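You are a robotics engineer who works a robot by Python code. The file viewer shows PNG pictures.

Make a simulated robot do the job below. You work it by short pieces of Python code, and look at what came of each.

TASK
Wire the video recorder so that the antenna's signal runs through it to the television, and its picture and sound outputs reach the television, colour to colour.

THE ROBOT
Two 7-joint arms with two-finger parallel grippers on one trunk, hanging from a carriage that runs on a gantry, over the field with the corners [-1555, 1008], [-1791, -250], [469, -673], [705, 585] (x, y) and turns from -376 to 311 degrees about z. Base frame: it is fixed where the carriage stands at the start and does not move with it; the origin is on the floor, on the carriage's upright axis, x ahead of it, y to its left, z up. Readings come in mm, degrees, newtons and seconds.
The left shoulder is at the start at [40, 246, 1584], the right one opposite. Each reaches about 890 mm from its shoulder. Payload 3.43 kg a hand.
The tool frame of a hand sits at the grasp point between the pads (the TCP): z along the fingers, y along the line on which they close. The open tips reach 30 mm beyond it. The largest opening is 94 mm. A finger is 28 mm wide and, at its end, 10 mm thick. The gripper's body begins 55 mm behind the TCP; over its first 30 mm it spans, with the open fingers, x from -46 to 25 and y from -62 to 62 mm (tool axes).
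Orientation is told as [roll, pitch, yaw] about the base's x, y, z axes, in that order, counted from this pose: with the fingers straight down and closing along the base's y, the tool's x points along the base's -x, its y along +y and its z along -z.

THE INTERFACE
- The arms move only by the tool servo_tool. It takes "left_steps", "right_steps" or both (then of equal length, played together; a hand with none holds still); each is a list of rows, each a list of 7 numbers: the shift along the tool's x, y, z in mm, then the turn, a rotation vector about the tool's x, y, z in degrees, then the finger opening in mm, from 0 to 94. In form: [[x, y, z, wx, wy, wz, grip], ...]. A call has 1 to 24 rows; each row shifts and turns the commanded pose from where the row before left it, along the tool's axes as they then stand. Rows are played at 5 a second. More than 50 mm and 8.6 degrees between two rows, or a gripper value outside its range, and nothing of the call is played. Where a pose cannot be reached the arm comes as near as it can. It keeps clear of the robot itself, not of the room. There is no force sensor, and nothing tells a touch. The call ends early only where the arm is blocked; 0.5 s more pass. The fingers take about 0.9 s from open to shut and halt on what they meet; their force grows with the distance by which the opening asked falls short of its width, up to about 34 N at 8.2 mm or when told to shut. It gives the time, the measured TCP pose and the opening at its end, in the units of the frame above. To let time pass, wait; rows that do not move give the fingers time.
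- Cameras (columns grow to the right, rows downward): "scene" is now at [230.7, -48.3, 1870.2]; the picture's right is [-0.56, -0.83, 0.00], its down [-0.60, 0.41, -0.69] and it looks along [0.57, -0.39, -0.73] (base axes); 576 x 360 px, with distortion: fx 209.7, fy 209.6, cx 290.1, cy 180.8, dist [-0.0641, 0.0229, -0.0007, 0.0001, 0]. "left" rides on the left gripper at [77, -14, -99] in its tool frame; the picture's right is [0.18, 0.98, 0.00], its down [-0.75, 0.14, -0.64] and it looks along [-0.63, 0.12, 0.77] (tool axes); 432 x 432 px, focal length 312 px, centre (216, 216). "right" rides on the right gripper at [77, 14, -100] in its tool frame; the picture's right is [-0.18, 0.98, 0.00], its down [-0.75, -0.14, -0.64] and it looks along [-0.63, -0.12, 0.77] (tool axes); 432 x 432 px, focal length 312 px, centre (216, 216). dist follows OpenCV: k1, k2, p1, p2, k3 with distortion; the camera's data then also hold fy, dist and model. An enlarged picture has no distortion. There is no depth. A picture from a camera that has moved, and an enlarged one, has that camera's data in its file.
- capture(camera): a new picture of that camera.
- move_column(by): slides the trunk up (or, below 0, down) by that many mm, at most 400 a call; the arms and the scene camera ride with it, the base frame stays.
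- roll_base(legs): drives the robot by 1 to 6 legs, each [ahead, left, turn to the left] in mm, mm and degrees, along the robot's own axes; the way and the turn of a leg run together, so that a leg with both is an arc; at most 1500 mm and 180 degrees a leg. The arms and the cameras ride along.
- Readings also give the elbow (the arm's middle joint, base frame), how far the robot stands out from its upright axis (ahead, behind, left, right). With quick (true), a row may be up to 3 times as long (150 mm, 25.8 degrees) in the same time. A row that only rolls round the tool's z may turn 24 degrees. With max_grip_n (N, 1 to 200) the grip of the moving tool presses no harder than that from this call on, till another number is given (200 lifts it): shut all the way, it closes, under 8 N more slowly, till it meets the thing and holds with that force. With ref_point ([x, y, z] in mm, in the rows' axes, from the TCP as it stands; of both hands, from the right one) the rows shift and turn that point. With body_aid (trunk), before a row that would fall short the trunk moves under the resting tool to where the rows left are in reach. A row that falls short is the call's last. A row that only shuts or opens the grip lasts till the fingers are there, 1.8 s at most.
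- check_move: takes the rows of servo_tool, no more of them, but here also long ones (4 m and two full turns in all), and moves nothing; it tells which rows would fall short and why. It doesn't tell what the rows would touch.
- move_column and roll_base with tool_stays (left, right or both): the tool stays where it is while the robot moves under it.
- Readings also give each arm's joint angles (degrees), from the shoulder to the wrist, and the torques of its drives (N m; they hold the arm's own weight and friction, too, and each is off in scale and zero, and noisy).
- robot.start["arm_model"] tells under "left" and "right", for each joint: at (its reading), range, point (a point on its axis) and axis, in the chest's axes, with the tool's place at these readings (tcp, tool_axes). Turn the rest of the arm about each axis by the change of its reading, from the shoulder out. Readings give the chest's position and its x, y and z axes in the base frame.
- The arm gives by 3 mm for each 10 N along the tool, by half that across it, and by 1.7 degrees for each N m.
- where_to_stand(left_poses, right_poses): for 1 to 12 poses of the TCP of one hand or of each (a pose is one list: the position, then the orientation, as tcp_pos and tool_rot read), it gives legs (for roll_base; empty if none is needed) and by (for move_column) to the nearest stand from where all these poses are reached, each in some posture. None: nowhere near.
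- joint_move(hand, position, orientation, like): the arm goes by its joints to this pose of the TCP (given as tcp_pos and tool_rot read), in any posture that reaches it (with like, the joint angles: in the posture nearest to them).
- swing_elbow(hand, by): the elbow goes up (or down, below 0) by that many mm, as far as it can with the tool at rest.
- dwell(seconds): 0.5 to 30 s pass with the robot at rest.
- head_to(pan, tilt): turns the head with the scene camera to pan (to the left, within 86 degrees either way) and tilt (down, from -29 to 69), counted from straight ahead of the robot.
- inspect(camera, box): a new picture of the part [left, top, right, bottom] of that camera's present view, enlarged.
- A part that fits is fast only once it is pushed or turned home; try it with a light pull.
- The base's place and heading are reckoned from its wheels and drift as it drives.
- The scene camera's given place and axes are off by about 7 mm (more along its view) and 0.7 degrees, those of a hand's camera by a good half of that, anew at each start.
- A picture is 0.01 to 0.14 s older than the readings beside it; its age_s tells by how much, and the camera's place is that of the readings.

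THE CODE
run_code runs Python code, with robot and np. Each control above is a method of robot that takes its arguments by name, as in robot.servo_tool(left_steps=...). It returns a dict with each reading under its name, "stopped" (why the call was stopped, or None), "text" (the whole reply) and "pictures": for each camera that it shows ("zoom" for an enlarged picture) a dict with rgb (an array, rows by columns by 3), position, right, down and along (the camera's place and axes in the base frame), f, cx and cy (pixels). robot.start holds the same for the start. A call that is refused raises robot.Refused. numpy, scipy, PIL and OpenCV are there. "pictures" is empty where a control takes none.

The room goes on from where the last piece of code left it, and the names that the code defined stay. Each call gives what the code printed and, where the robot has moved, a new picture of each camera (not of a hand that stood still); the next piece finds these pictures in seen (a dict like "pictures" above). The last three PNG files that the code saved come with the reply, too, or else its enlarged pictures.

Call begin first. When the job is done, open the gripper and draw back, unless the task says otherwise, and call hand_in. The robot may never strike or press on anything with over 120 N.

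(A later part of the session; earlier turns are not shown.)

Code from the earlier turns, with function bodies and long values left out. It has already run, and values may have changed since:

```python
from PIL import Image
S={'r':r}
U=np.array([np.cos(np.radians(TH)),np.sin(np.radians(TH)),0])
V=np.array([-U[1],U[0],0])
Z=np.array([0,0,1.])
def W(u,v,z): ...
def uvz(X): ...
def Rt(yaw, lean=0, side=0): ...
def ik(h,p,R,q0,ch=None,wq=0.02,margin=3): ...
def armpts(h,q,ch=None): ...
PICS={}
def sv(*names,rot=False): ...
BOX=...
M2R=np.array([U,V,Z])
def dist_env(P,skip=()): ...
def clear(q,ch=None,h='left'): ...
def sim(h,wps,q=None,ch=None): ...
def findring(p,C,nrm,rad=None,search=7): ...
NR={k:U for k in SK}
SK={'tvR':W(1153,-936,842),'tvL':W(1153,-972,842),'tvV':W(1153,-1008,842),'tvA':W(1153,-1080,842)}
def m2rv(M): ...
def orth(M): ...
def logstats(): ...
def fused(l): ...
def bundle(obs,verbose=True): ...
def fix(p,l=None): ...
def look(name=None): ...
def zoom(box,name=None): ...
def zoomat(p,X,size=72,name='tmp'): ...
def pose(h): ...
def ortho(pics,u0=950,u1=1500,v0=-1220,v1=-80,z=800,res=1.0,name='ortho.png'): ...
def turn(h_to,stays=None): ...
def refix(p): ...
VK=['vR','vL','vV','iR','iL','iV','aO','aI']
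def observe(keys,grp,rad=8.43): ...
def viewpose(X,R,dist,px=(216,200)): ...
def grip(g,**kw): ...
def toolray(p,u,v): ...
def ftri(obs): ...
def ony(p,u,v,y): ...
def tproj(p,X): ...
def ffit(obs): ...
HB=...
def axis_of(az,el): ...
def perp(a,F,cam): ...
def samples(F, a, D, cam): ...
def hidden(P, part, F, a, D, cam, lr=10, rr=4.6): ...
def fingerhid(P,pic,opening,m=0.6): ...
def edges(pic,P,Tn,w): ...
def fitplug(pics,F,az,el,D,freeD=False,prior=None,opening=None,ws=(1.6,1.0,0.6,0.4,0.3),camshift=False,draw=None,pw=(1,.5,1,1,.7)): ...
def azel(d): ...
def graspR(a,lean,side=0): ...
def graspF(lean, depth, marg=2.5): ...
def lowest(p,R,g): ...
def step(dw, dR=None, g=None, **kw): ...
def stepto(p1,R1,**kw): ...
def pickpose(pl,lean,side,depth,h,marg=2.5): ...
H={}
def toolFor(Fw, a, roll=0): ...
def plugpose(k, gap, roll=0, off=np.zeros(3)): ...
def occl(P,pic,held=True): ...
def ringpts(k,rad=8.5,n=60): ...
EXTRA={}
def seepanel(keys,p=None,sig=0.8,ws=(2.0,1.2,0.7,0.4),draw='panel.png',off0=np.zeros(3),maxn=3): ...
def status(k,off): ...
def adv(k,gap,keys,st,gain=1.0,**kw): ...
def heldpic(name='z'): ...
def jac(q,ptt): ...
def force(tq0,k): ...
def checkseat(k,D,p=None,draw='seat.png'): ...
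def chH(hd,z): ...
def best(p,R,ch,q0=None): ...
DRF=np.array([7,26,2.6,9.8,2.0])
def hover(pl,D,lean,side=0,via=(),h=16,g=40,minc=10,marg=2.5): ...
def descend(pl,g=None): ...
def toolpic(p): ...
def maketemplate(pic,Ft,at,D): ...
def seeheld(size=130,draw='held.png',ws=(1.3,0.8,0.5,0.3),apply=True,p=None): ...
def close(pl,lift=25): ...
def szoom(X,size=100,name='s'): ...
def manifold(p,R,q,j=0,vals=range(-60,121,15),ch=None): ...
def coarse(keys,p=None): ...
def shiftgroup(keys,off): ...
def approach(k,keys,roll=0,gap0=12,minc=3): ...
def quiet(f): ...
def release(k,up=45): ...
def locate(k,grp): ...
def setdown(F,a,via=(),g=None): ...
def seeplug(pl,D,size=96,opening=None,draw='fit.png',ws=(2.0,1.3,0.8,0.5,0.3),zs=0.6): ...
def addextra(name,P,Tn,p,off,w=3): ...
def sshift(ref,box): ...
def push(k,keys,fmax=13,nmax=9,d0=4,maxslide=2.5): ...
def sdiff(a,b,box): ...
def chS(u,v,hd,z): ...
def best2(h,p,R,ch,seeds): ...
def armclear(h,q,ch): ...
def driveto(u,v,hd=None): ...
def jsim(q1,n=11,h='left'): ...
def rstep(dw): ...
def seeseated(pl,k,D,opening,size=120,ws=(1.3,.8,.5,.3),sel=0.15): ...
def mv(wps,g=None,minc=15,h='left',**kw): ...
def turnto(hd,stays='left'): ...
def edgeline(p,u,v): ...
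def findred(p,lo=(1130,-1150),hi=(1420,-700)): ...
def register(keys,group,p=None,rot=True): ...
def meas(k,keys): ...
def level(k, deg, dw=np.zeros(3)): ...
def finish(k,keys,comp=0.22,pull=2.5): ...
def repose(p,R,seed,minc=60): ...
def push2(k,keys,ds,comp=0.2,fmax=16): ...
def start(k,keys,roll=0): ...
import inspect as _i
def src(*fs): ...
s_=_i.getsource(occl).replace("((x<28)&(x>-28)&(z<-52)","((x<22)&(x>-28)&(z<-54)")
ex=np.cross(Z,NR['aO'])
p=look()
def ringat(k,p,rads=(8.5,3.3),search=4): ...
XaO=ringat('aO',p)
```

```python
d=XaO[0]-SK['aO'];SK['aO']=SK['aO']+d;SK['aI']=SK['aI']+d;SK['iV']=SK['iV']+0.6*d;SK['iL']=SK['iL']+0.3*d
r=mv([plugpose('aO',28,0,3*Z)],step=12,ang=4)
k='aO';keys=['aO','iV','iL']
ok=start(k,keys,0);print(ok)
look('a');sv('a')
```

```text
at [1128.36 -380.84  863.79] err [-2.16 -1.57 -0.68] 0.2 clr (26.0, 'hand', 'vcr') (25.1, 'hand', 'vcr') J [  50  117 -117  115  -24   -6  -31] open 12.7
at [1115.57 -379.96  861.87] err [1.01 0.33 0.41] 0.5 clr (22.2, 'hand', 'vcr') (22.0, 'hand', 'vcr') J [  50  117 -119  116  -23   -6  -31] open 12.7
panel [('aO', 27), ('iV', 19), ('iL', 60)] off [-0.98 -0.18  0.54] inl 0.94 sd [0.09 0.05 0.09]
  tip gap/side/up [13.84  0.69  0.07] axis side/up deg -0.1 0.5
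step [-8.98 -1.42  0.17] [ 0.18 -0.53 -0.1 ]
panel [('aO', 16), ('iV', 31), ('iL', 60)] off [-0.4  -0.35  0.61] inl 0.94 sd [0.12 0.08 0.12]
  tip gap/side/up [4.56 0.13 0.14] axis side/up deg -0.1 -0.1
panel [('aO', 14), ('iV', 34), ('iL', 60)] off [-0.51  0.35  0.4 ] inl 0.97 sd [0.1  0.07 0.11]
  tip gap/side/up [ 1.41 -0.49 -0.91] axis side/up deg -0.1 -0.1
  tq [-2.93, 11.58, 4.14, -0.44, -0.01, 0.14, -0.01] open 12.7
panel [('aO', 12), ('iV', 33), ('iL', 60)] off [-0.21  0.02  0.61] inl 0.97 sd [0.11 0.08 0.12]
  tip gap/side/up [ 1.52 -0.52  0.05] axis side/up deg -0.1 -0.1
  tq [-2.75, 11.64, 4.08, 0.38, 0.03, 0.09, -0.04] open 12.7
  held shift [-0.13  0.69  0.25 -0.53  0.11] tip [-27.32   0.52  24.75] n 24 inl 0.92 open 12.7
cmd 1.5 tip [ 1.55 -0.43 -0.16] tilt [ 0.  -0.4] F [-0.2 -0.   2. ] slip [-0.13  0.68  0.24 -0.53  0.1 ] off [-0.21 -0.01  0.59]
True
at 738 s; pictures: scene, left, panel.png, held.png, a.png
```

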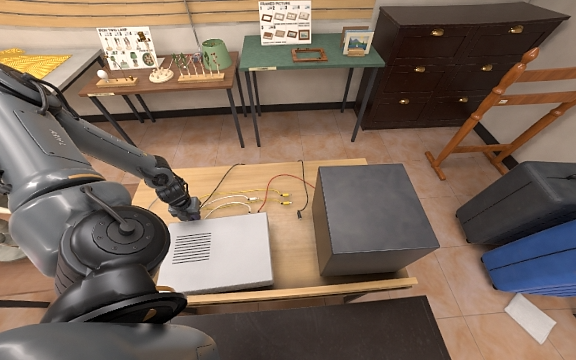

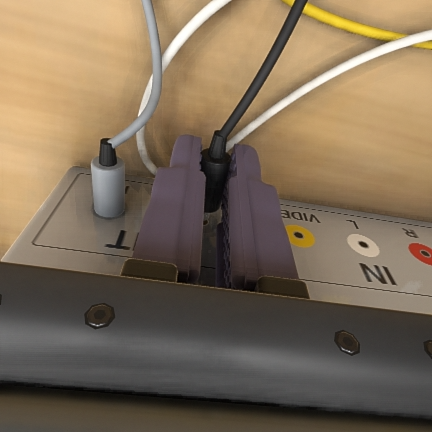

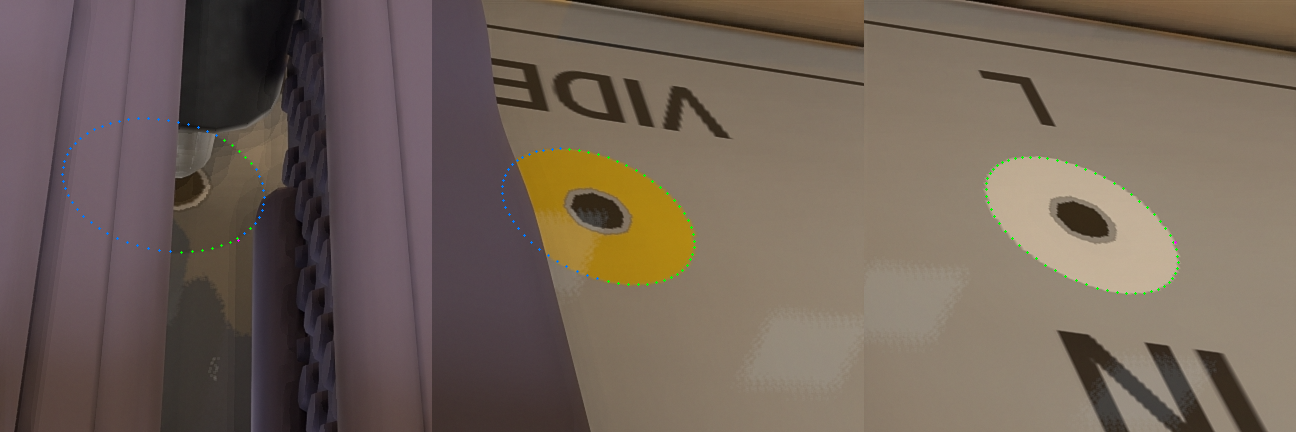

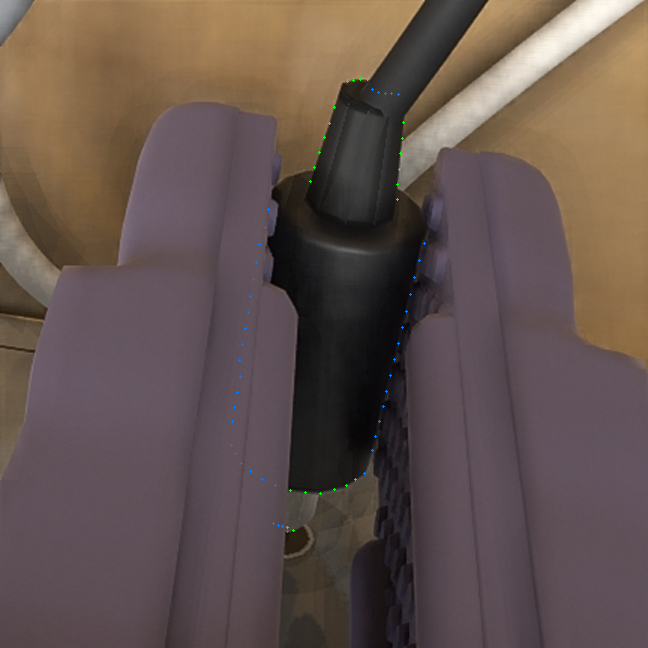

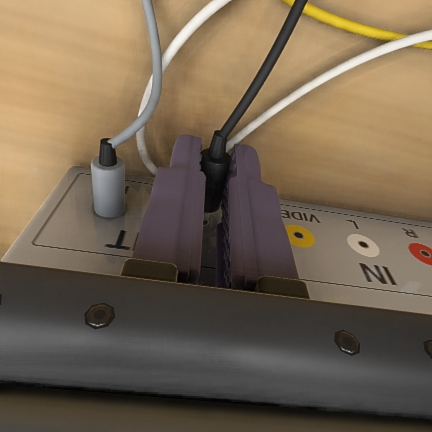

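```python
ok=push2(k,keys,[3.5,3.5,3,3,2.5,2.5,2.5,2]);print(ok)
heldpic('z');sv('z')
```

```text
cmd -2.0 tip [-1.64  0.38  0.67] tilt [ 0.1 -0.3] F [-0.3 -0.   0.8] slip [-0.15  0.67  0.28 -0.55  0.05] off [0.27 0.86 0.18]
cmd -5.5 tip [-2.25  0.35  0.71] tilt [ 0.1 -0.2] F [4.  0.1 1. ] slip [-0.16  0.67  0.29 -0.56  0.05] off [-0.18  0.46  0.34]
cmd -8.5 tip [-3.24  0.03 -0.58] tilt [-0.1 -0.5] F [7.3 0.2 0.3] slip [-0.06  0.67  0.17 -0.14  0.09] off [-0.36  0.66  0.92]
cmd -11.5 tip [-3.41  0.03 -0.45] tilt [0.1 0.3] F [10.2  0.5  4.8] slip [-0.07  0.67  0.19 -0.16  0.09] off [-0.69  0.47 -0.03]
cmd -14.0 tip [-3.7  -0.1  -0.72] tilt [ 0.1 -0.2] F [14.9 -0.6  6. ] slip [-0.09  0.67  0.25 -0.17  0.08] off [-0.51  0.51  0.29]
cmd -16.5 tip [-3.75 -0.11 -0.71] tilt [-0.1  0.3] F [17.6 -0.5  6.6] slip [-0.09  0.67  0.26 -0.16  0.08] off [-0.81  0.6   0.81]
False
at 744 s; pictures: scene, left, panel.png, held.png, z.png
```

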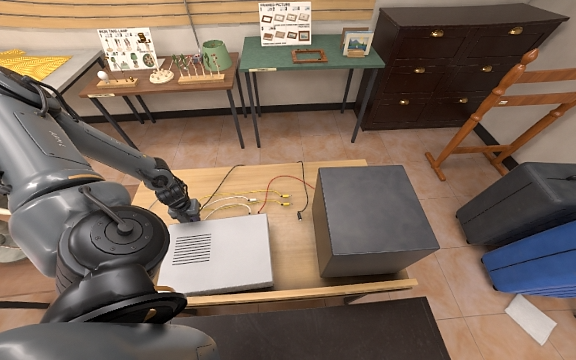

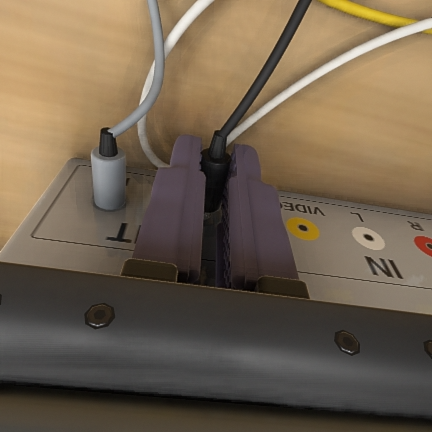

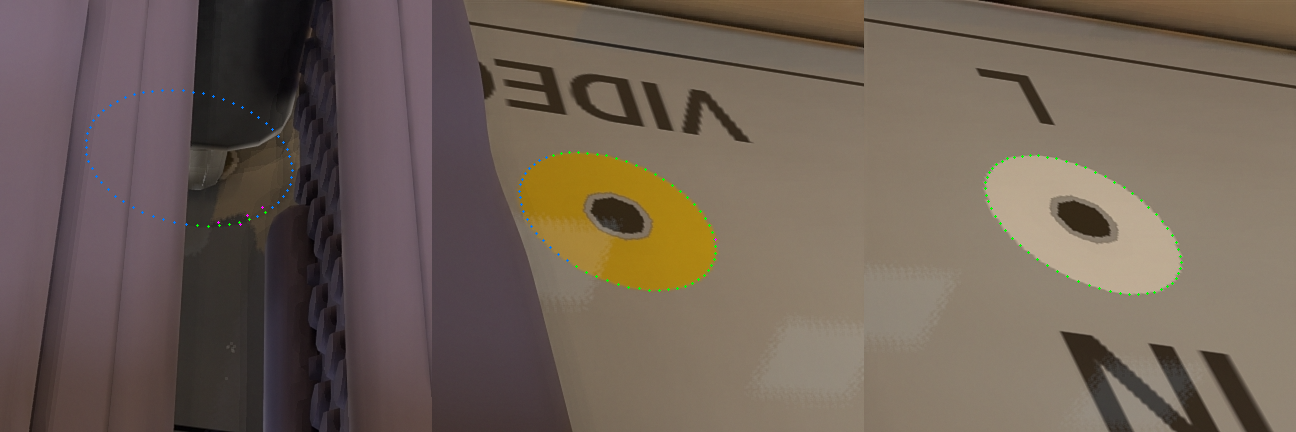

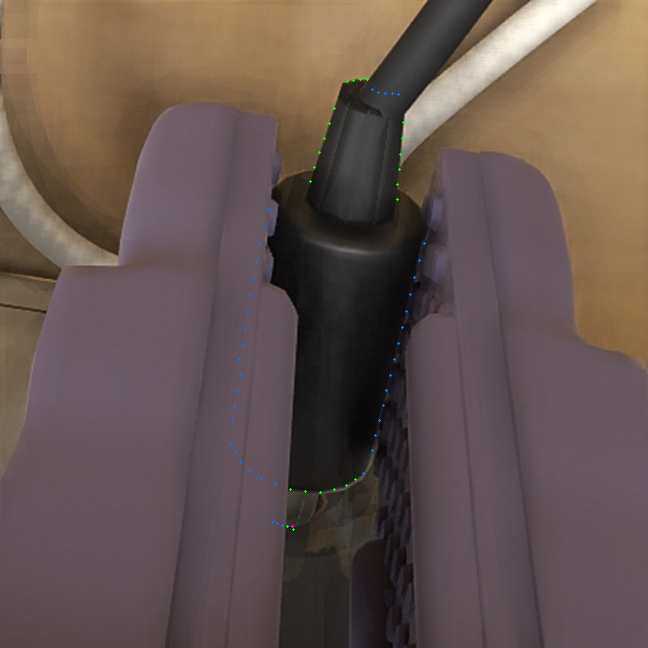

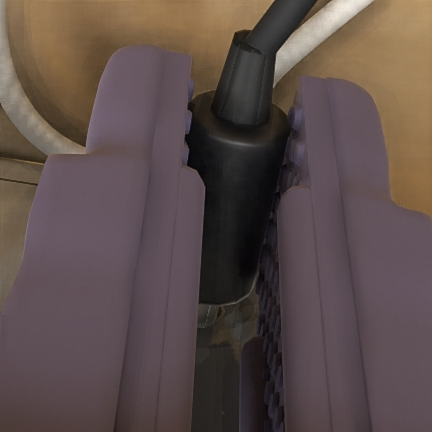

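```python
print(S['r']['left_joint torques'],S['tq0'],S['r']['left_joint angles'])
for i in range(2):
    b=5;level(k,-0.2*b,b*NR[k]);S['cmd']+=b;meas(k,keys);print(S['r']['left_joint torques'])
p=look();zoomat(p,SK['aO']+5*NR[k],72,'z');im=PICS['z']['rgb'].astype(float);Image.fromarray(np.clip(255*(im/255)**0.55,0,255).astype(np.uint8)).resize((864,864)).save('z.png')
szoom(SK['aO']+40*U,60,'s')
```

```text
[-5.97, 8.37, -0.81, 8.78, -2.63, 3.54, 0.04] [-2.75 11.64  4.08  0.38  0.03  0.09 -0.04] [50.8, 117.5, -121.3, 118.3, -22.2, -8.7, -31.4]
cmd -11.5 tip [-6.46 -0.37 -2.46] tilt [-0.  -2.2] F [5.7 1.3 7.9] slip [0.16 0.71 0.24 2.71 0.24] off [-0.15  1.01  0.43]
[-4.69, 11.48, 2.61, 3.04, -1.35, 1.18, -0.02]
cmd -6.5 tip [-6.66 -0.49 -2.7 ] tilt [-0.2 -2.4] F [-0.3  1.5  6.1] slip [0.14 0.74 0.28 2.74 0.3 ] off [-0.31  0.66  0.53]
[-3.54, 12.67, 4.3, -0.28, -0.45, 0.07, -0.01]
at 747 s; pictures: scene, left, held.png, z.png, s.png
```

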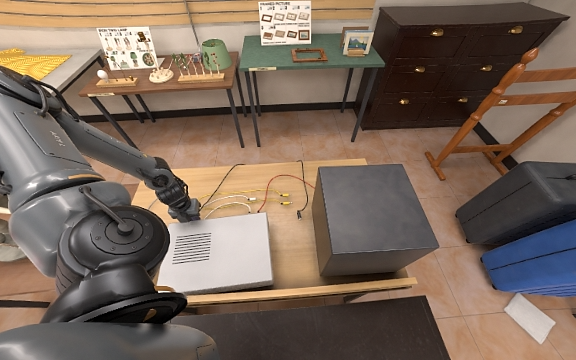

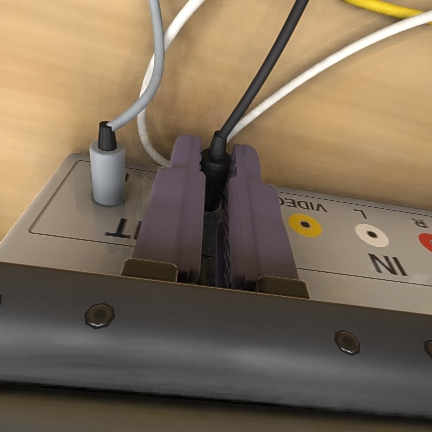

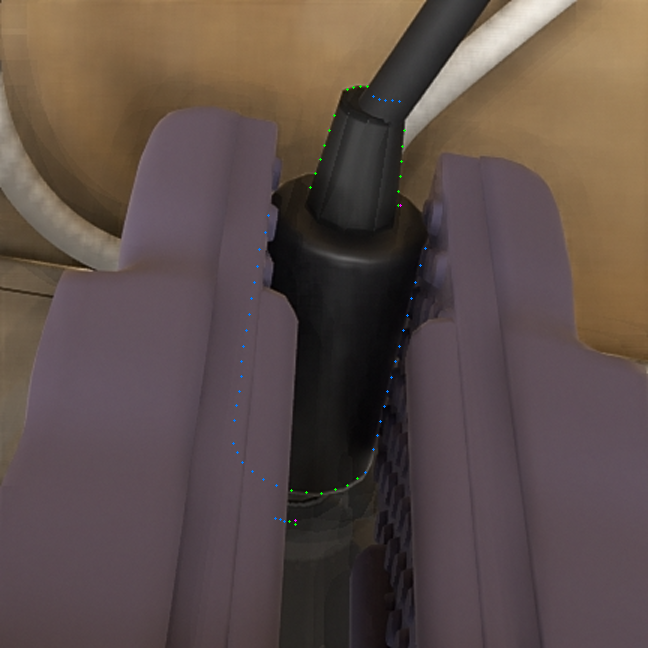

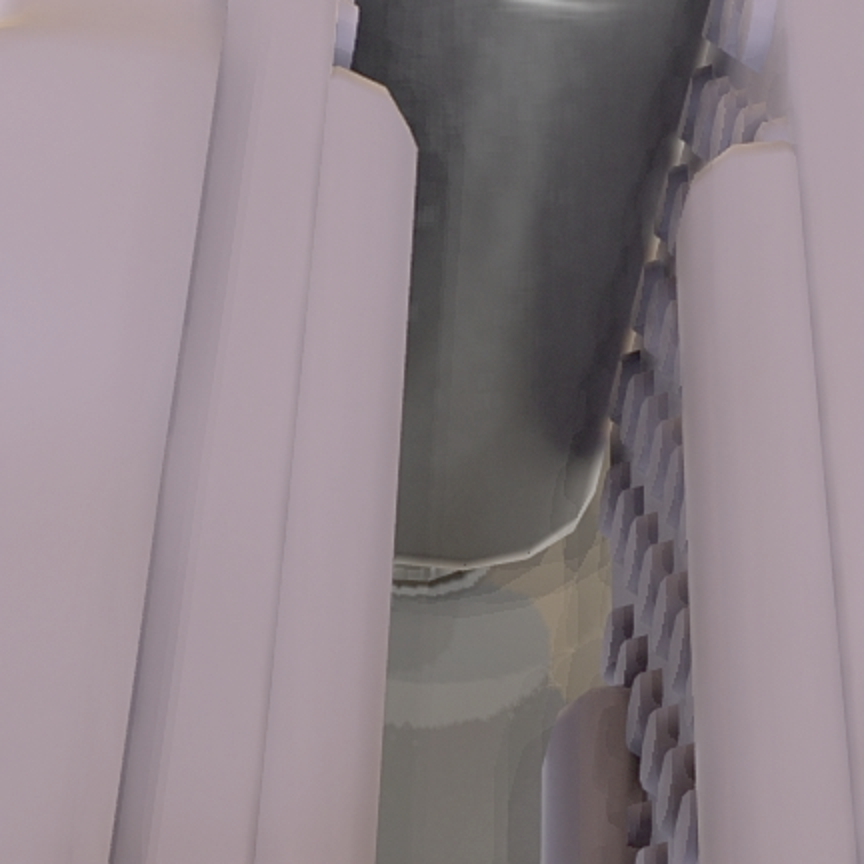

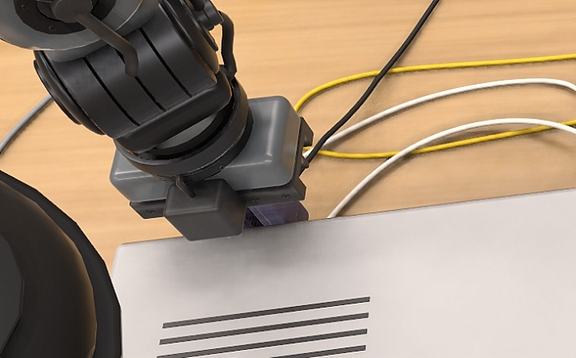

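```python
tm=H['tm'];print({a:np.shape(b) for a,b in tm.items()})
def droptip():
    tm=H['tm'];keep=((tm['P']-tm['Ft'])@tm['at'])<0.6
    for a in list(tm):
        if a not in('Ft','at') and np.ndim(tm[a])>0 and len(tm[a])==len(keep): tm[a]=tm[a][keep]
droptip();H['x']=np.array([-0.1,0.67,0.25,-0.2,0.08])
meas(k,keys)
level(k,0,-1.2*Z);meas(k,keys);print(S['r']['left_joint torques'])
```

```text
{'P': (67, 3), 'T': (67, 3), 'Ft': (3,), 'at': (3,)}
cmd -6.5 tip [-6.69 -0.48 -2.68] tilt [-0.3 -2.4] F [0.3 1.6 0.8] slip [0.13 0.74 0.3  2.69 0.3 ] off [-0.28  0.61  0.5 ]
cmd -6.5 tip [-6.56 -0.42 -2.51] tilt [-0.2 -2. ] F [-1.4  2.  -2.7] slip [0.13 0.74 0.3  2.68 0.3 ] off [-0.59  0.66  0.29]
[-3.98, 12.14, 3.43, -1.19, -0.19, -0.43, -0.11]
at 748 s; pictures: scene, panel.png, held.png
```

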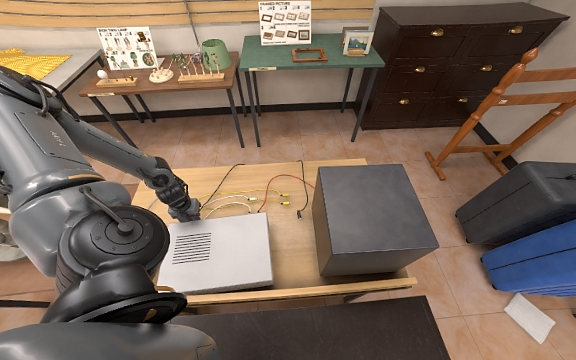

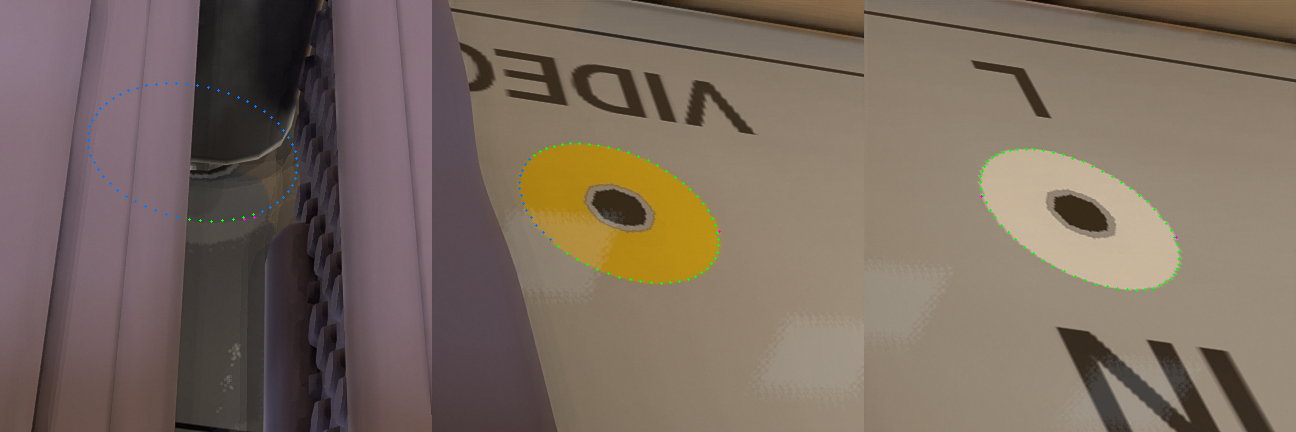

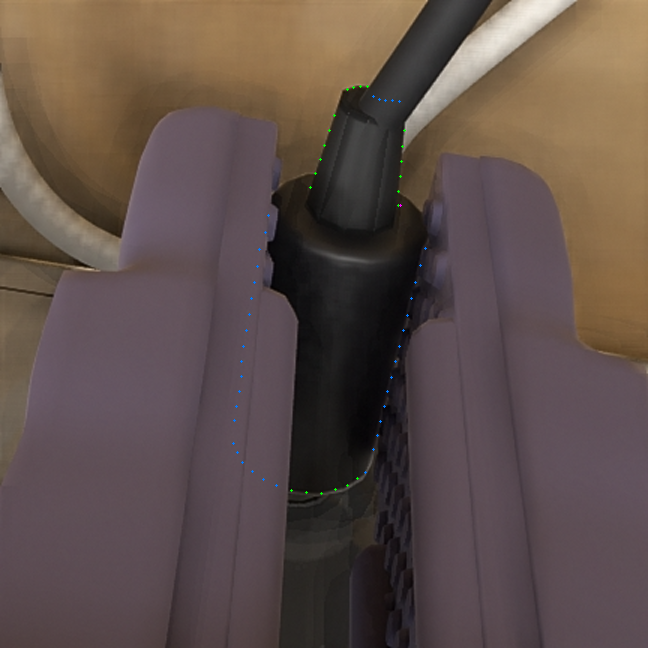

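```python
level(k,1.2);meas(k,keys)
ok=push2(k,keys,[3,3,2.5,2.5,2],fmax=14);print(ok)
heldpic('z');sv('z')
```

```text
cmd -6.5 tip [-6.61 -0.38 -2.49] tilt [ 0.1 -0.8] F [-2.2  2.7  1.6] slip [0.11 0.73 0.32 2.57 0.28] off [-1.    0.59  0.62]
cmd -9.5 tip [-6.59 -0.43 -2.52] tilt [-0.1 -0.7] F [2.9 1.3 0.4] slip [0.12 0.73 0.3  2.68 0.31] off [-0.41  0.45  0.75]
cmd -12.5 tip [-6.61 -0.41 -2.46] tilt [-0.2 -0.5] F [6.8 0.1 3.3] slip [0.12 0.73 0.31 2.65 0.3 ] off [-0.85  0.66  0.76]
cmd -15.0 tip [-7.16 -0.37 -2.26] tilt [-0.3  0. ] F [ 9.6 -0.5  5. ] slip [0.1  0.72 0.34 2.58 0.28] off [-0.81  1.2   0.75]
cmd -17.5 tip [-11.49  -0.59  -2.46] tilt [-0.1  0.7] F [8.4 0.9 3. ] slip [0.12 0.75 0.32 2.72 0.34] off [0.36 0.83 0.7 ]
cmd -19.5 tip [-11.47  -0.61  -2.47] tilt [-0.2  0.5] F [9.  0.9 4.4] slip [0.13 0.76 0.33 2.75 0.37] off [0.38 0.91 0.73]
False
at 754 s; pictures: scene, left, panel.png, held.png, z.png
```

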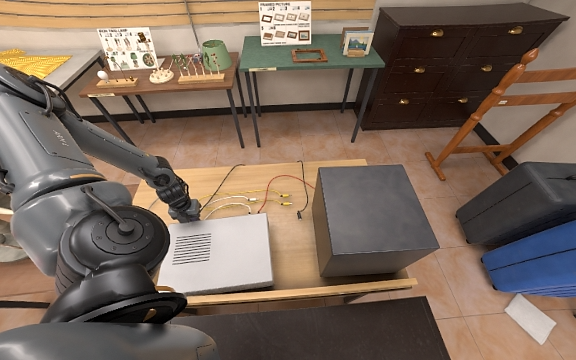

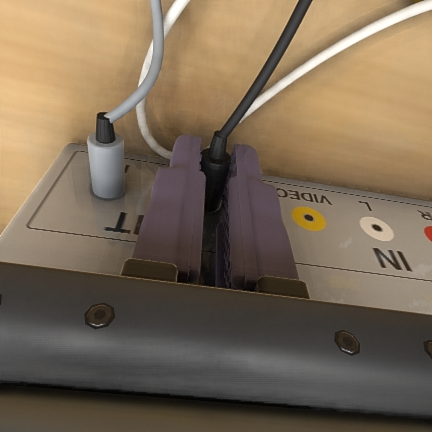

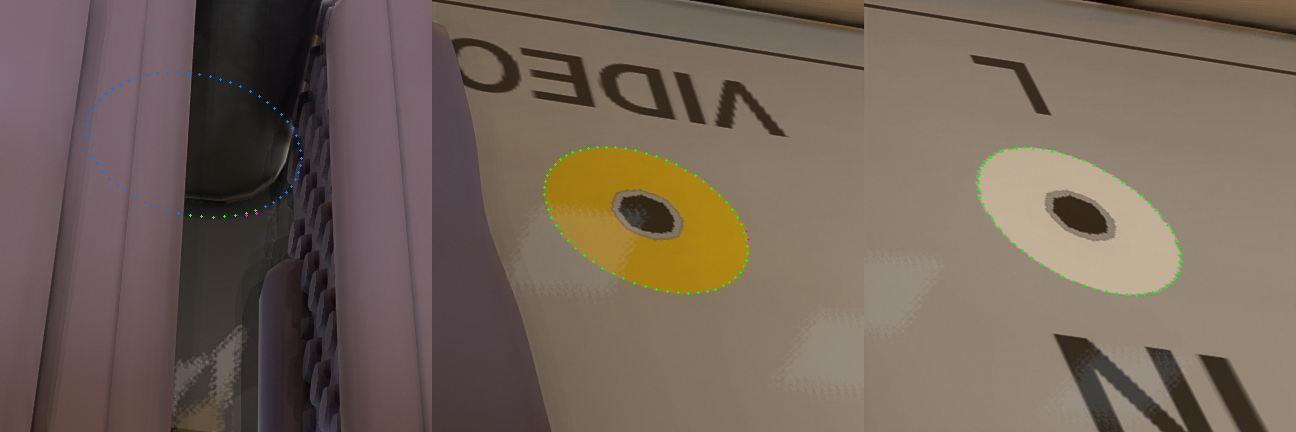

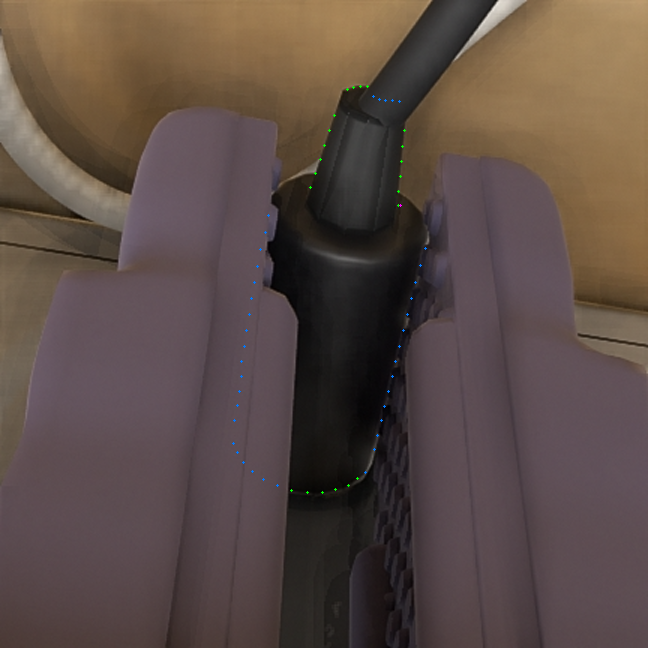

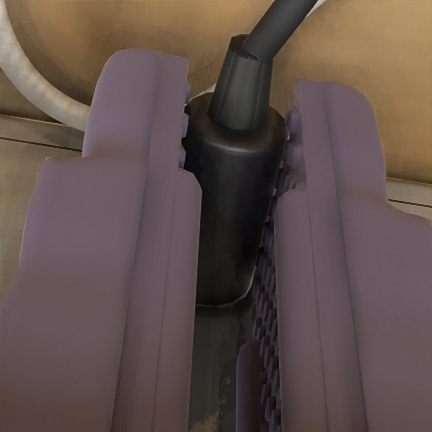

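```python
ok=push2(k,keys,[2],fmax=14);print(ok)
fin=finish(k,keys);print('holds',fin)
if fin: release(k,up=40)
p=look('a');zoomat(p,SK['aO']+15*NR[k]+20*V,160,'z');sv('z')
szoom(W(1200,-640,800),120,'s')
```

```text
cmd -21.5 tip [-11.46  -0.54  -2.44] tilt [-0.1  0.4] F [12.1  0.9  3.6] slip [0.12 0.73 0.31 2.6  0.27] off [0.49 0.67 0.59]
home
True
cmd -13.2 tip [-11.56  -0.56  -2.54] tilt [-0.2  0. ] F [2.4 0.9 1.5] slip [0.12 0.73 0.31 2.59 0.25] off [0.58 1.4  0.73]
cmd -9.5 tip [-11.48  -0.54  -2.6 ] tilt [-0.2 -0.2] F [-2.6  0.2  2. ] slip [0.12 0.72 0.31 2.6  0.25] off [0.97 0.94 1.42]
holds True
at 761 s; pictures: scene, left, held.png, z.png, s.png
```

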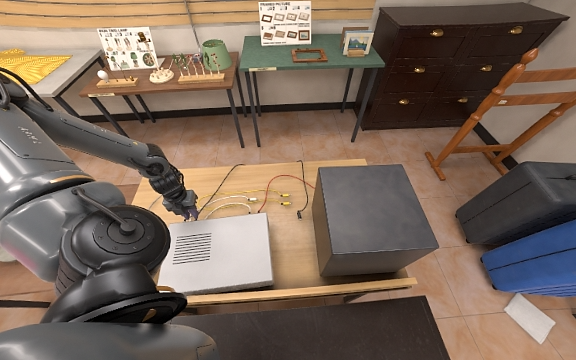

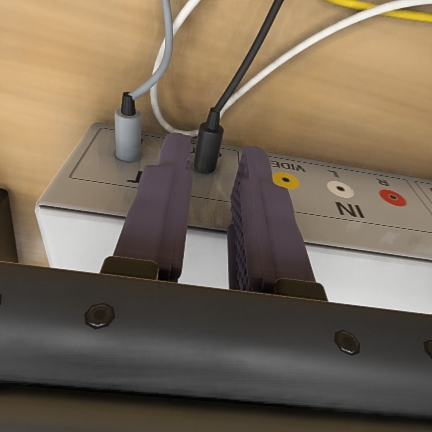

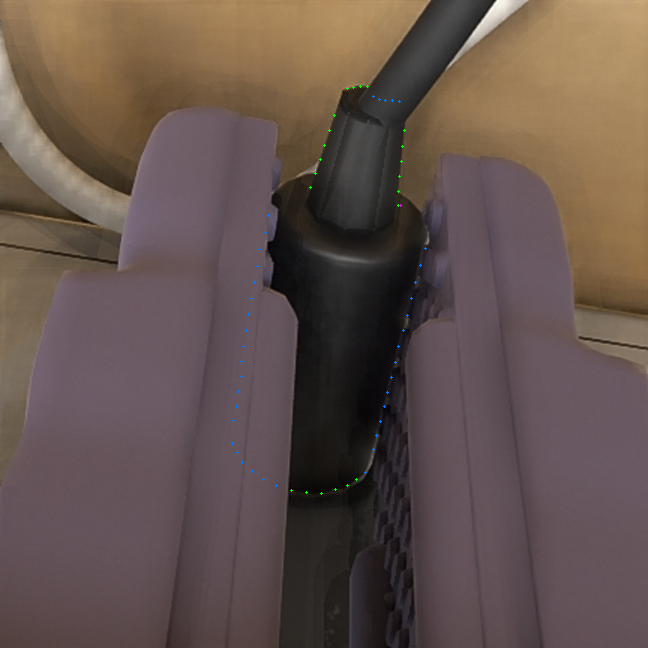

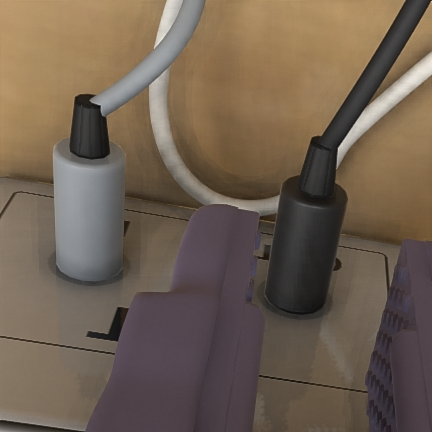

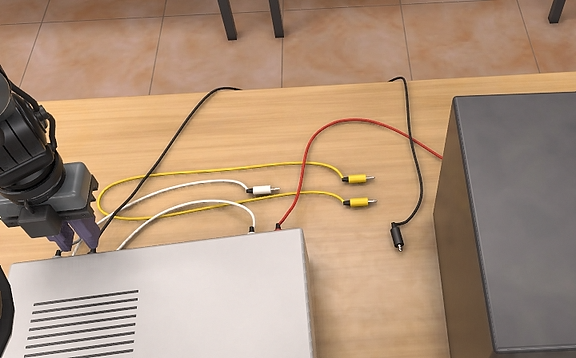

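```python
p,R=pose('left')
r=mv([(p+60*Z+40*U,R),(W(1270,-520,1030),Rt(-178,15))],step=35,g=40)
look('t1')
r=mv([(W(1230,-740,1030),Rt(-178,15))],step=35)
look('t2')
ortho([PICS['t1'],PICS['t2']],1040,1420,-1000,-300,z=806,res=0.55);sv('t2')
```

```text
at [1270.37 -519.65 1030.58] err [0.37 0.35 0.58] 0.4 clr (96.7, 'hand', 'vcr') (154.7, 'upper', 'rod') J [ 44 118 -71 114 -56  -5 -20] open 39.6
at [1230.02 -738.89 1030.04] err [0.02 1.11 0.04] 0.2 clr (67.1, 'hand', 'tv') (67.7, 'hand', 'tv') J [ 92  80 -98 104 -84 -16   2] open 39.6
at 767 s; pictures: scene, left, ortho.png, t2.png
```

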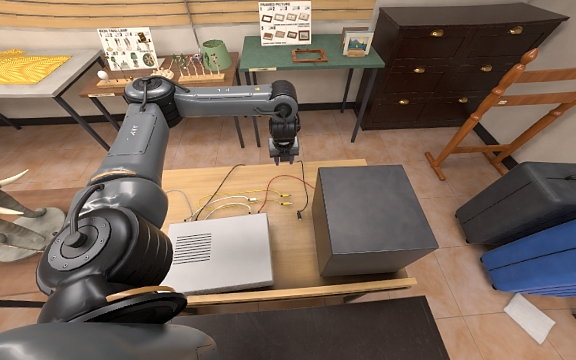

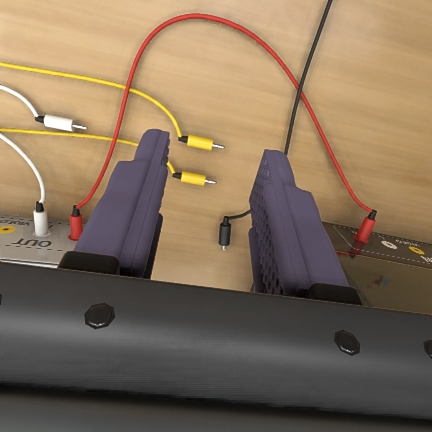

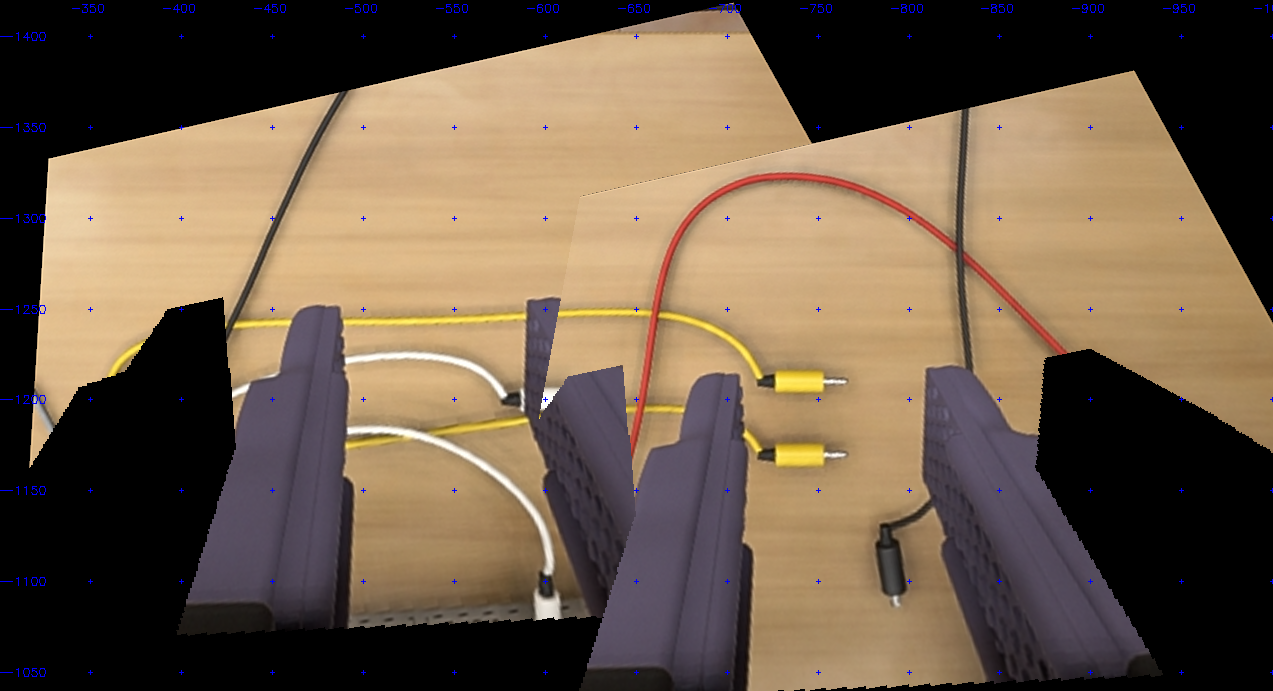

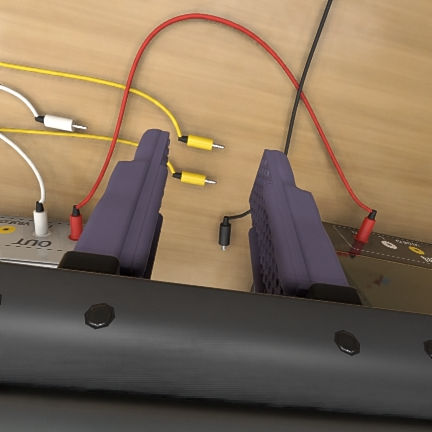

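```python
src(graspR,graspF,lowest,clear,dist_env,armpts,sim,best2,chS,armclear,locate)
pl=dict(F=W(1093,-791,807.4),a=axis_of(-172,0))
pl=seeplug(pl,DRF,size=72,opening=40,ws=(4,3,2,1.3,.8,.5))
```

```text
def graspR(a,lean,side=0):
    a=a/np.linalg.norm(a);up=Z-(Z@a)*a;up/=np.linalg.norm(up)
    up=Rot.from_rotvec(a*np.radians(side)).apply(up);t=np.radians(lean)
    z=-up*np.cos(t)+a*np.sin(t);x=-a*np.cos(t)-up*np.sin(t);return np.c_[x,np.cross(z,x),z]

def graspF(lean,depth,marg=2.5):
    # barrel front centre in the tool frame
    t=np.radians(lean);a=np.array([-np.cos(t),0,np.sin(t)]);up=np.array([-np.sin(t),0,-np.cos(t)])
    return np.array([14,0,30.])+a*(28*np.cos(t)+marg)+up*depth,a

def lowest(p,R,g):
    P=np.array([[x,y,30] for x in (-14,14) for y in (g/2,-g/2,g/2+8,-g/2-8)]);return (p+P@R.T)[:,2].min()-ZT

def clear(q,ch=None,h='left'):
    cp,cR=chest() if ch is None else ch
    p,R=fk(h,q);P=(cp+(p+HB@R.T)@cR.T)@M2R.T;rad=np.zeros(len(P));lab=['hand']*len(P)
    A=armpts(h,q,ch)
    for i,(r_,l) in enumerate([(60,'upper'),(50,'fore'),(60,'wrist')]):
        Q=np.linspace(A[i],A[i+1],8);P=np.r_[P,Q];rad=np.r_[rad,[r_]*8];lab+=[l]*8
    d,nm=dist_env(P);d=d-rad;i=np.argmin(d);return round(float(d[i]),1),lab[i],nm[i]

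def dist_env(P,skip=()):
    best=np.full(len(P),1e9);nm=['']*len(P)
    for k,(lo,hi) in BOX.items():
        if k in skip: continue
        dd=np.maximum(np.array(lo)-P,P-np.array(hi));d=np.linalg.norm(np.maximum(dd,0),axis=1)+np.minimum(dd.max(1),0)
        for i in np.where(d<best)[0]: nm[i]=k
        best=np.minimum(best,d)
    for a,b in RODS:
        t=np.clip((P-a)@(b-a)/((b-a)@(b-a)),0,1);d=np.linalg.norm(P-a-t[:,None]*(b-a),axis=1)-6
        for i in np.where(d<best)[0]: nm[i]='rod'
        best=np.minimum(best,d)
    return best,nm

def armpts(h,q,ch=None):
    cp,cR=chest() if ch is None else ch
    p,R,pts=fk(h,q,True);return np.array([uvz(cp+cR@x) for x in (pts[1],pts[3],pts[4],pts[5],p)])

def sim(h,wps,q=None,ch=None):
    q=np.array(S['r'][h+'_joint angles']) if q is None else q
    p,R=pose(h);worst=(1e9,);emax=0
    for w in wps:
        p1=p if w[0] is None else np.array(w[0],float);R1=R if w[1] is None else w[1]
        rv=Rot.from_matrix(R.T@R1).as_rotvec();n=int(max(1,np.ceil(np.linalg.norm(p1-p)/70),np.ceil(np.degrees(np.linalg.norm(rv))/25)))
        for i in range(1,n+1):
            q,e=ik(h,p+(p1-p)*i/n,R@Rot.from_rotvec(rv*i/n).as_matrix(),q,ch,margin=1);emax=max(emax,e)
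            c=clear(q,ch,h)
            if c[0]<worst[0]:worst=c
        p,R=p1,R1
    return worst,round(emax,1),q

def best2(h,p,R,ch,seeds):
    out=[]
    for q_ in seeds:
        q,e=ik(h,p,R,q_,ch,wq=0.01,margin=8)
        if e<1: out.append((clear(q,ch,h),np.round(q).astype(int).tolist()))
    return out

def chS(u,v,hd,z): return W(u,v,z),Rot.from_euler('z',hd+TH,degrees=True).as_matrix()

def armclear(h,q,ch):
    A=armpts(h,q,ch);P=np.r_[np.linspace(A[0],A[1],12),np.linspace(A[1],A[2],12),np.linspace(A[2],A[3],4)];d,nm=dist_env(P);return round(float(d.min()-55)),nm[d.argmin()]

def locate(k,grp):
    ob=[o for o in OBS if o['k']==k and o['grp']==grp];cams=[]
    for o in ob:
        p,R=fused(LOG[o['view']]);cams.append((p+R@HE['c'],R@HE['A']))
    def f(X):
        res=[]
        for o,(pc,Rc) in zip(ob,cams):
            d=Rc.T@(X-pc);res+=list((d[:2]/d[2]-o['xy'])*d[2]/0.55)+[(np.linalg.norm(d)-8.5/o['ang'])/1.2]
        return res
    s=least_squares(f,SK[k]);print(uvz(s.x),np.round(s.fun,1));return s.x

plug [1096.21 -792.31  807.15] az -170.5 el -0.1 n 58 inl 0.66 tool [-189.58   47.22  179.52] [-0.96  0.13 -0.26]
at 767 s; pictures: scene, fit.png
```

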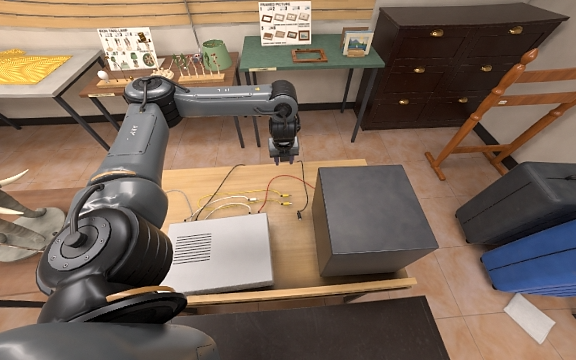

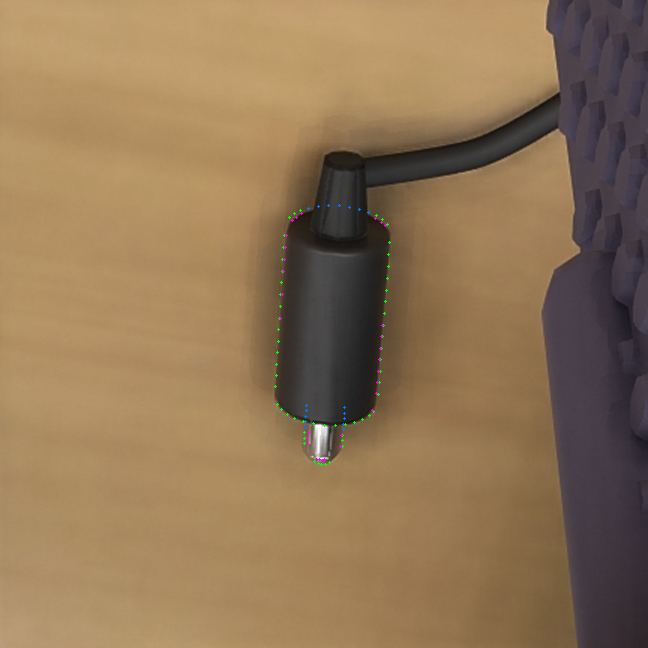

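```python
print(BOX);print(np.unique(HB,axis=0).shape, HB.min(0),HB.max(0))
def handclear(p,R):
    P=(p+HB@R.T)@M2R.T;d,nm=dist_env(P,skip=('table',));i=d.argmin();return round(float(d[i]),1),nm[i],HB[i]
q0=np.array(S['r']['left_joint angles']);cp=uvz(np.array(S['r']['chest position']));print(cp)
for lean in (0,15,26,32):
  for side in (-12,-8,-4,0,4,8):
    p1,R1=pickpose(pl,lean,side,6.4-np.sin(np.radians(abs(side)))*19,0,2)
    out=[]
    for hd in (-66,-86):
        ch=chS(cp[0],cp[1],hd,1340);q,e=ik('left',p1,R1,q0,ch);out.append((clear(q,ch),round(e),np.round(q).astype(int).tolist()))
    print(lean,side,handclear(p1,R1),out[1])
```

```text
{'tv': ([853, -1140, 790], [1149, -846, 1050]), 'vcr': ([830, -668, 790], [1094, -300, 894]), 'ant': ([888, -243, 790], [1002, -110, 877]), 'table': ([740, -1152, 700], [1402, -40, 798]), 'rail': ([795, -1200, 790], [835, -40, 858]), 'eleph': ([980, 280, 700], [1300, 600, 1120]), 'dark': ([300, -1170, 0], [790, -440, 862])}
(145, 3) [ -46.  -62. -145.] [ 97.  62. -55.]
[ 573.38 -571.88 1323.3 ]
0 -12 (-36.4, 'tv', array([ -26.,   62., -112.])) ((-54.8, 'wrist', 'tv'), 0, [67, 80, -112, 95, -57, -4, 20])
0 -8 (-27.5, 'tv', array([ -26.,   62., -112.])) ((-38.1, 'wrist', 'tv'), 0, [68, 82, -113, 98, -53, -6, 19])
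0 -4 (-18.4, 'tv', array([ -26.,   62., -112.])) ((-21.3, 'wrist', 'tv'), 0, [68, 85, -116, 101, -47, -9, 18])
0 0 (-9.1, 'tv', array([ -26.,   62., -112.])) ((-9.1, 'hand', 'tv'), 0, [69, 87, -118, 103, -42, -11, 17])
0 4 (-3.5, 'tv', array([-26.,  62., -55.])) ((-3.5, 'hand', 'tv'), 0, [69, 90, -120, 106, -36, -13, 15])
0 8 (2.6, 'tv', array([-26.,  62., -55.])) ((2.6, 'hand', 'tv'), 0, [70, 92, -123, 108, -30, -15, 12])
15 -12 (-22.5, 'tv', array([-26.,  62., -55.])) ((-28.5, 'wrist', 'tv'), 0, [66, 82, -112, 87, -53, 16, 12])
15 -8 (-18.7, 'tv', array([-26.,  62., -74.])) ((-18.7, 'hand', 'tv'), 0, [67, 84, -114, 90, -48, 14, 12])
15 -4 (-12.6, 'tv', array([ -26.,   62., -112.])) ((-12.6, 'hand', 'tv'), 0, [68, 87, -117, 93, -43, 12, 11])
15 0 (-5.4, 'tv', array([-26.,  62., -55.])) ((-5.4, 'hand', 'tv'), 0, [69, 89, -119, 96, -37, 10, 10])
15 4 (0.8, 'tv', array([-26.,  62., -55.])) ((0.8, 'hand', 'tv'), 0, [71, 92, -122, 98, -32, 9, 9])
15 8 (7.4, 'tv', array([-26.,  62., -55.])) ((7.4, 'hand', 'tv'), 0, [73, 94, -126, 100, -27, 7, 7])
26 -12 (-11.5, 'tv', array([-26.,  62., -55.])) ((-11.5, 'hand', 'tv'), 0, [62, 80, -110, 79, -51, 31, 7])
26 -8 (-12.5, 'tv', array([-26.,  62., -55.])) ((-12.5, 'hand', 'tv'), 0, [63, 83, -113, 83, -45, 29, 7])
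26 -4 (-8.7, 'tv', array([-26.,  62., -55.])) ((-8.7, 'hand', 'tv'), 0, [64, 86, -116, 85, -39, 28, 7])
26 0 (-2.7, 'tv', array([-26.,  62., -55.])) ((-2.7, 'hand', 'tv'), 0, [65, 88, -119, 88, -34, 27, 7])
26 4 (3.5, 'tv', array([-26.,  62., -55.])) ((3.5, 'hand', 'tv'), 0, [67, 90, -122, 90, -29, 25, 6])
26 8 (10.2, 'tv', array([-26.,  62., -55.])) ((10.2, 'hand', 'tv'), 0, [70, 92, -126, 92, -24, 24, 5])
32 -12 (-3.3, 'tv', array([-26.,  62., -55.])) ((-3.3, 'hand', 'tv'), 0, [58, 79, -108, 74, -50, 39, 4])
32 -8 (-4.2, 'tv', array([-26.,  62., -55.])) ((-4.2, 'hand', 'tv'), 0, [59, 82, -111, 78, -44, 38, 5])
32 -4 (-5.2, 'tv', array([-26.,  62., -55.])) ((-5.2, 'hand', 'tv'), 0, [60, 84, -114, 80, -38, 37, 6])
32 0 (-1.3, 'tv', array([-26.,  62., -55.])) ((-1.4, 'hand', 'tv'), 0, [61, 86, -117, 83, -31, 36, 6])
32 4 (4.9, 'tv', array([-26.,  62., -55.])) ((4.9, 'hand', 'tv'), 0, [63, 88, -120, 85, -26, 35, 6])
32 8 (11.5, 'tv', array([-26.,  62., -55.])) ((11.5, 'hand', 'tv'), 0, [65, 90, -124, 87, -20, 34, 5])
at 767 s; pictures: none, as the robot has not moved
```

```python
qR=np.array(S['r']['right_joint angles'])
Hs=dict(H);Ft_,at_=graspF(26,6.4,2.0);H.update(D=np.array(DRF),Ft=Ft_,at=at_)
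pl2=dict(F=pl['F']+25*V,a=pl['a'])
for hd,z in ((-86,1320),(-92,1320),(-97,1320),(-102,1320)):
    ch=chS(cp[0],cp[1],hd,z);print(hd,z,'right',clear(qR,ch,'right'))
    q=np.array([65,80,-110,85,-40,25,7.])
    for nm,(p1,R1) in [('pick8',pickpose(pl,26,8,3.8,0,2)),('pick0',pickpose(pl2,26,0,6.4,0,2)),('via',toolFor(W(1230,-800,880),axis_of(180,0))),('via2',toolFor(W(1230,-940,880),axis_of(180,0),10)),('pre',plugpose('tvA',45,20,15*Z)),('in',plugpose('tvA',-10,20))]:
        q,e=ik('left',p1,R1,q,ch);print('   ',nm,round(e,1),clear(q,ch),armclear('left',q,ch),np.round(q).astype(int))
H.clear();H.update(Hs)
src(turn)
```

```text
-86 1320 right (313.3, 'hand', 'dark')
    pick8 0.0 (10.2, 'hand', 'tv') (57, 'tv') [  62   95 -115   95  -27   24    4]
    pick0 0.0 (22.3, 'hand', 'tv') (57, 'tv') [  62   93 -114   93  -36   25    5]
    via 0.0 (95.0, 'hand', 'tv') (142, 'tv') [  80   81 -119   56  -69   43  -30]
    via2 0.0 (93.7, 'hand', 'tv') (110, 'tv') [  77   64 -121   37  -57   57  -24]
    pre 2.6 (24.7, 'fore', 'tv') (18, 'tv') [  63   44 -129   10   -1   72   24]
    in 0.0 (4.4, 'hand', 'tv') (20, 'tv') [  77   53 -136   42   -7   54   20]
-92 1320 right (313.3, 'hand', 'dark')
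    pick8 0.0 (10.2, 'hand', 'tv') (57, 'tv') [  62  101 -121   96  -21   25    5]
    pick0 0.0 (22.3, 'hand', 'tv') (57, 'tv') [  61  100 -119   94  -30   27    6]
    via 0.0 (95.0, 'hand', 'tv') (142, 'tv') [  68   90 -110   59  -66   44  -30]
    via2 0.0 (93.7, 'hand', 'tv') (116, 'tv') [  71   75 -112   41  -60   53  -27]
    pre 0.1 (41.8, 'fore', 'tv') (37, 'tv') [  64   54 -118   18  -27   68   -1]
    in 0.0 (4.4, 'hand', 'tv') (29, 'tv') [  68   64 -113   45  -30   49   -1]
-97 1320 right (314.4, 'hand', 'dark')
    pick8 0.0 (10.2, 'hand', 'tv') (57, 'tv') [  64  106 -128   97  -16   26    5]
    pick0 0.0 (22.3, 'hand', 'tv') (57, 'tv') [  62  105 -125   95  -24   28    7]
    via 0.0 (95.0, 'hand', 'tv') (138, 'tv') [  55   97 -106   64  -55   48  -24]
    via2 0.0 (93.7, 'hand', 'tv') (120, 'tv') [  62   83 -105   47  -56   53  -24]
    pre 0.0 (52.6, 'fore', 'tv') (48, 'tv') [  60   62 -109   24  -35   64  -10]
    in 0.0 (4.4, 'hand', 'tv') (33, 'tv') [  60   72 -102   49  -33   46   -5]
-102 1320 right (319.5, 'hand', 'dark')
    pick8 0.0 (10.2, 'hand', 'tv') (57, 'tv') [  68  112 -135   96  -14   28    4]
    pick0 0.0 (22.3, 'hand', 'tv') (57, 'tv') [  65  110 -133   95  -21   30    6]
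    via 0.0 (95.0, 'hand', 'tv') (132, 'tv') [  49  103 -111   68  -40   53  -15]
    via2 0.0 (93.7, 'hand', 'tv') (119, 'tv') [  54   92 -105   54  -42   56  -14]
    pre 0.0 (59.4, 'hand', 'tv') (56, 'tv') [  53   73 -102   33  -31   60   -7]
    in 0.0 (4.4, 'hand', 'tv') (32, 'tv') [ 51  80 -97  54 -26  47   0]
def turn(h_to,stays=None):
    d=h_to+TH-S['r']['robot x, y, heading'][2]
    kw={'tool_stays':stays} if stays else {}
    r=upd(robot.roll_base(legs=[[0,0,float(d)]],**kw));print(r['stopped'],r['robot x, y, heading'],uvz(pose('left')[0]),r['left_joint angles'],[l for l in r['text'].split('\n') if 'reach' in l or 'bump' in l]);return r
at 767 s; pictures: none, as the robot has not moved
```

```python
turnto(-97)
print(uvz(np.array(S['r']['chest position'])))
pa,Ra=pickpose(pl,26,8,3.8,130,2)
pl=hover(pl,DRF,26,side=8,via=[(pa+15*V,Ra)],g=34,marg=2.0,minc=7)
szoom(W(1120,-800,860),70,'s')
```

```text
None [459.3, -662.8, -80.2] [1230.86 -738.38 1030.27] [91.3, 86.6, -97.2, 106.7, -84.1, -16.8, 1.5] []
None [461.1, -665.6, -81.3] [1230.76 -738.31 1030.03] [91.0, 88.4, -96.9, 107.4, -84.1, -16.9, 1.3] []
None [461.1, -665.6, -81.3] [1230.8  -738.3  1030.08] [91.0, 88.4, -96.9, 107.4, -84.1, -16.9, 1.3] []
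[ 573.29 -571.9  1323.3 ]
clearance at grasp ((10.2, 'hand', 'tv'), np.float64(0.0), array([  68.46,   74.42, -109.94,   86.19,  -40.27,   22.59,    1.65]))
at [1123.06 -783.17  851.31] err [ 0.17  0.52 -0.9 ] 0.2 clr (10.2, 'hand', 'tv') (10.9, 'hand', 'tv') J [  72   76 -111   89  -42   22    2] open 33.8
plug [1096.   -792.94  806.83] az -171.2 el 0.0 n 45 inl 0.98 tool [-6.71 -1.28 53.05] [-0.9  -0.01  0.43]
at 776 s; pictures: scene, right, left, fit.png, s.png
```

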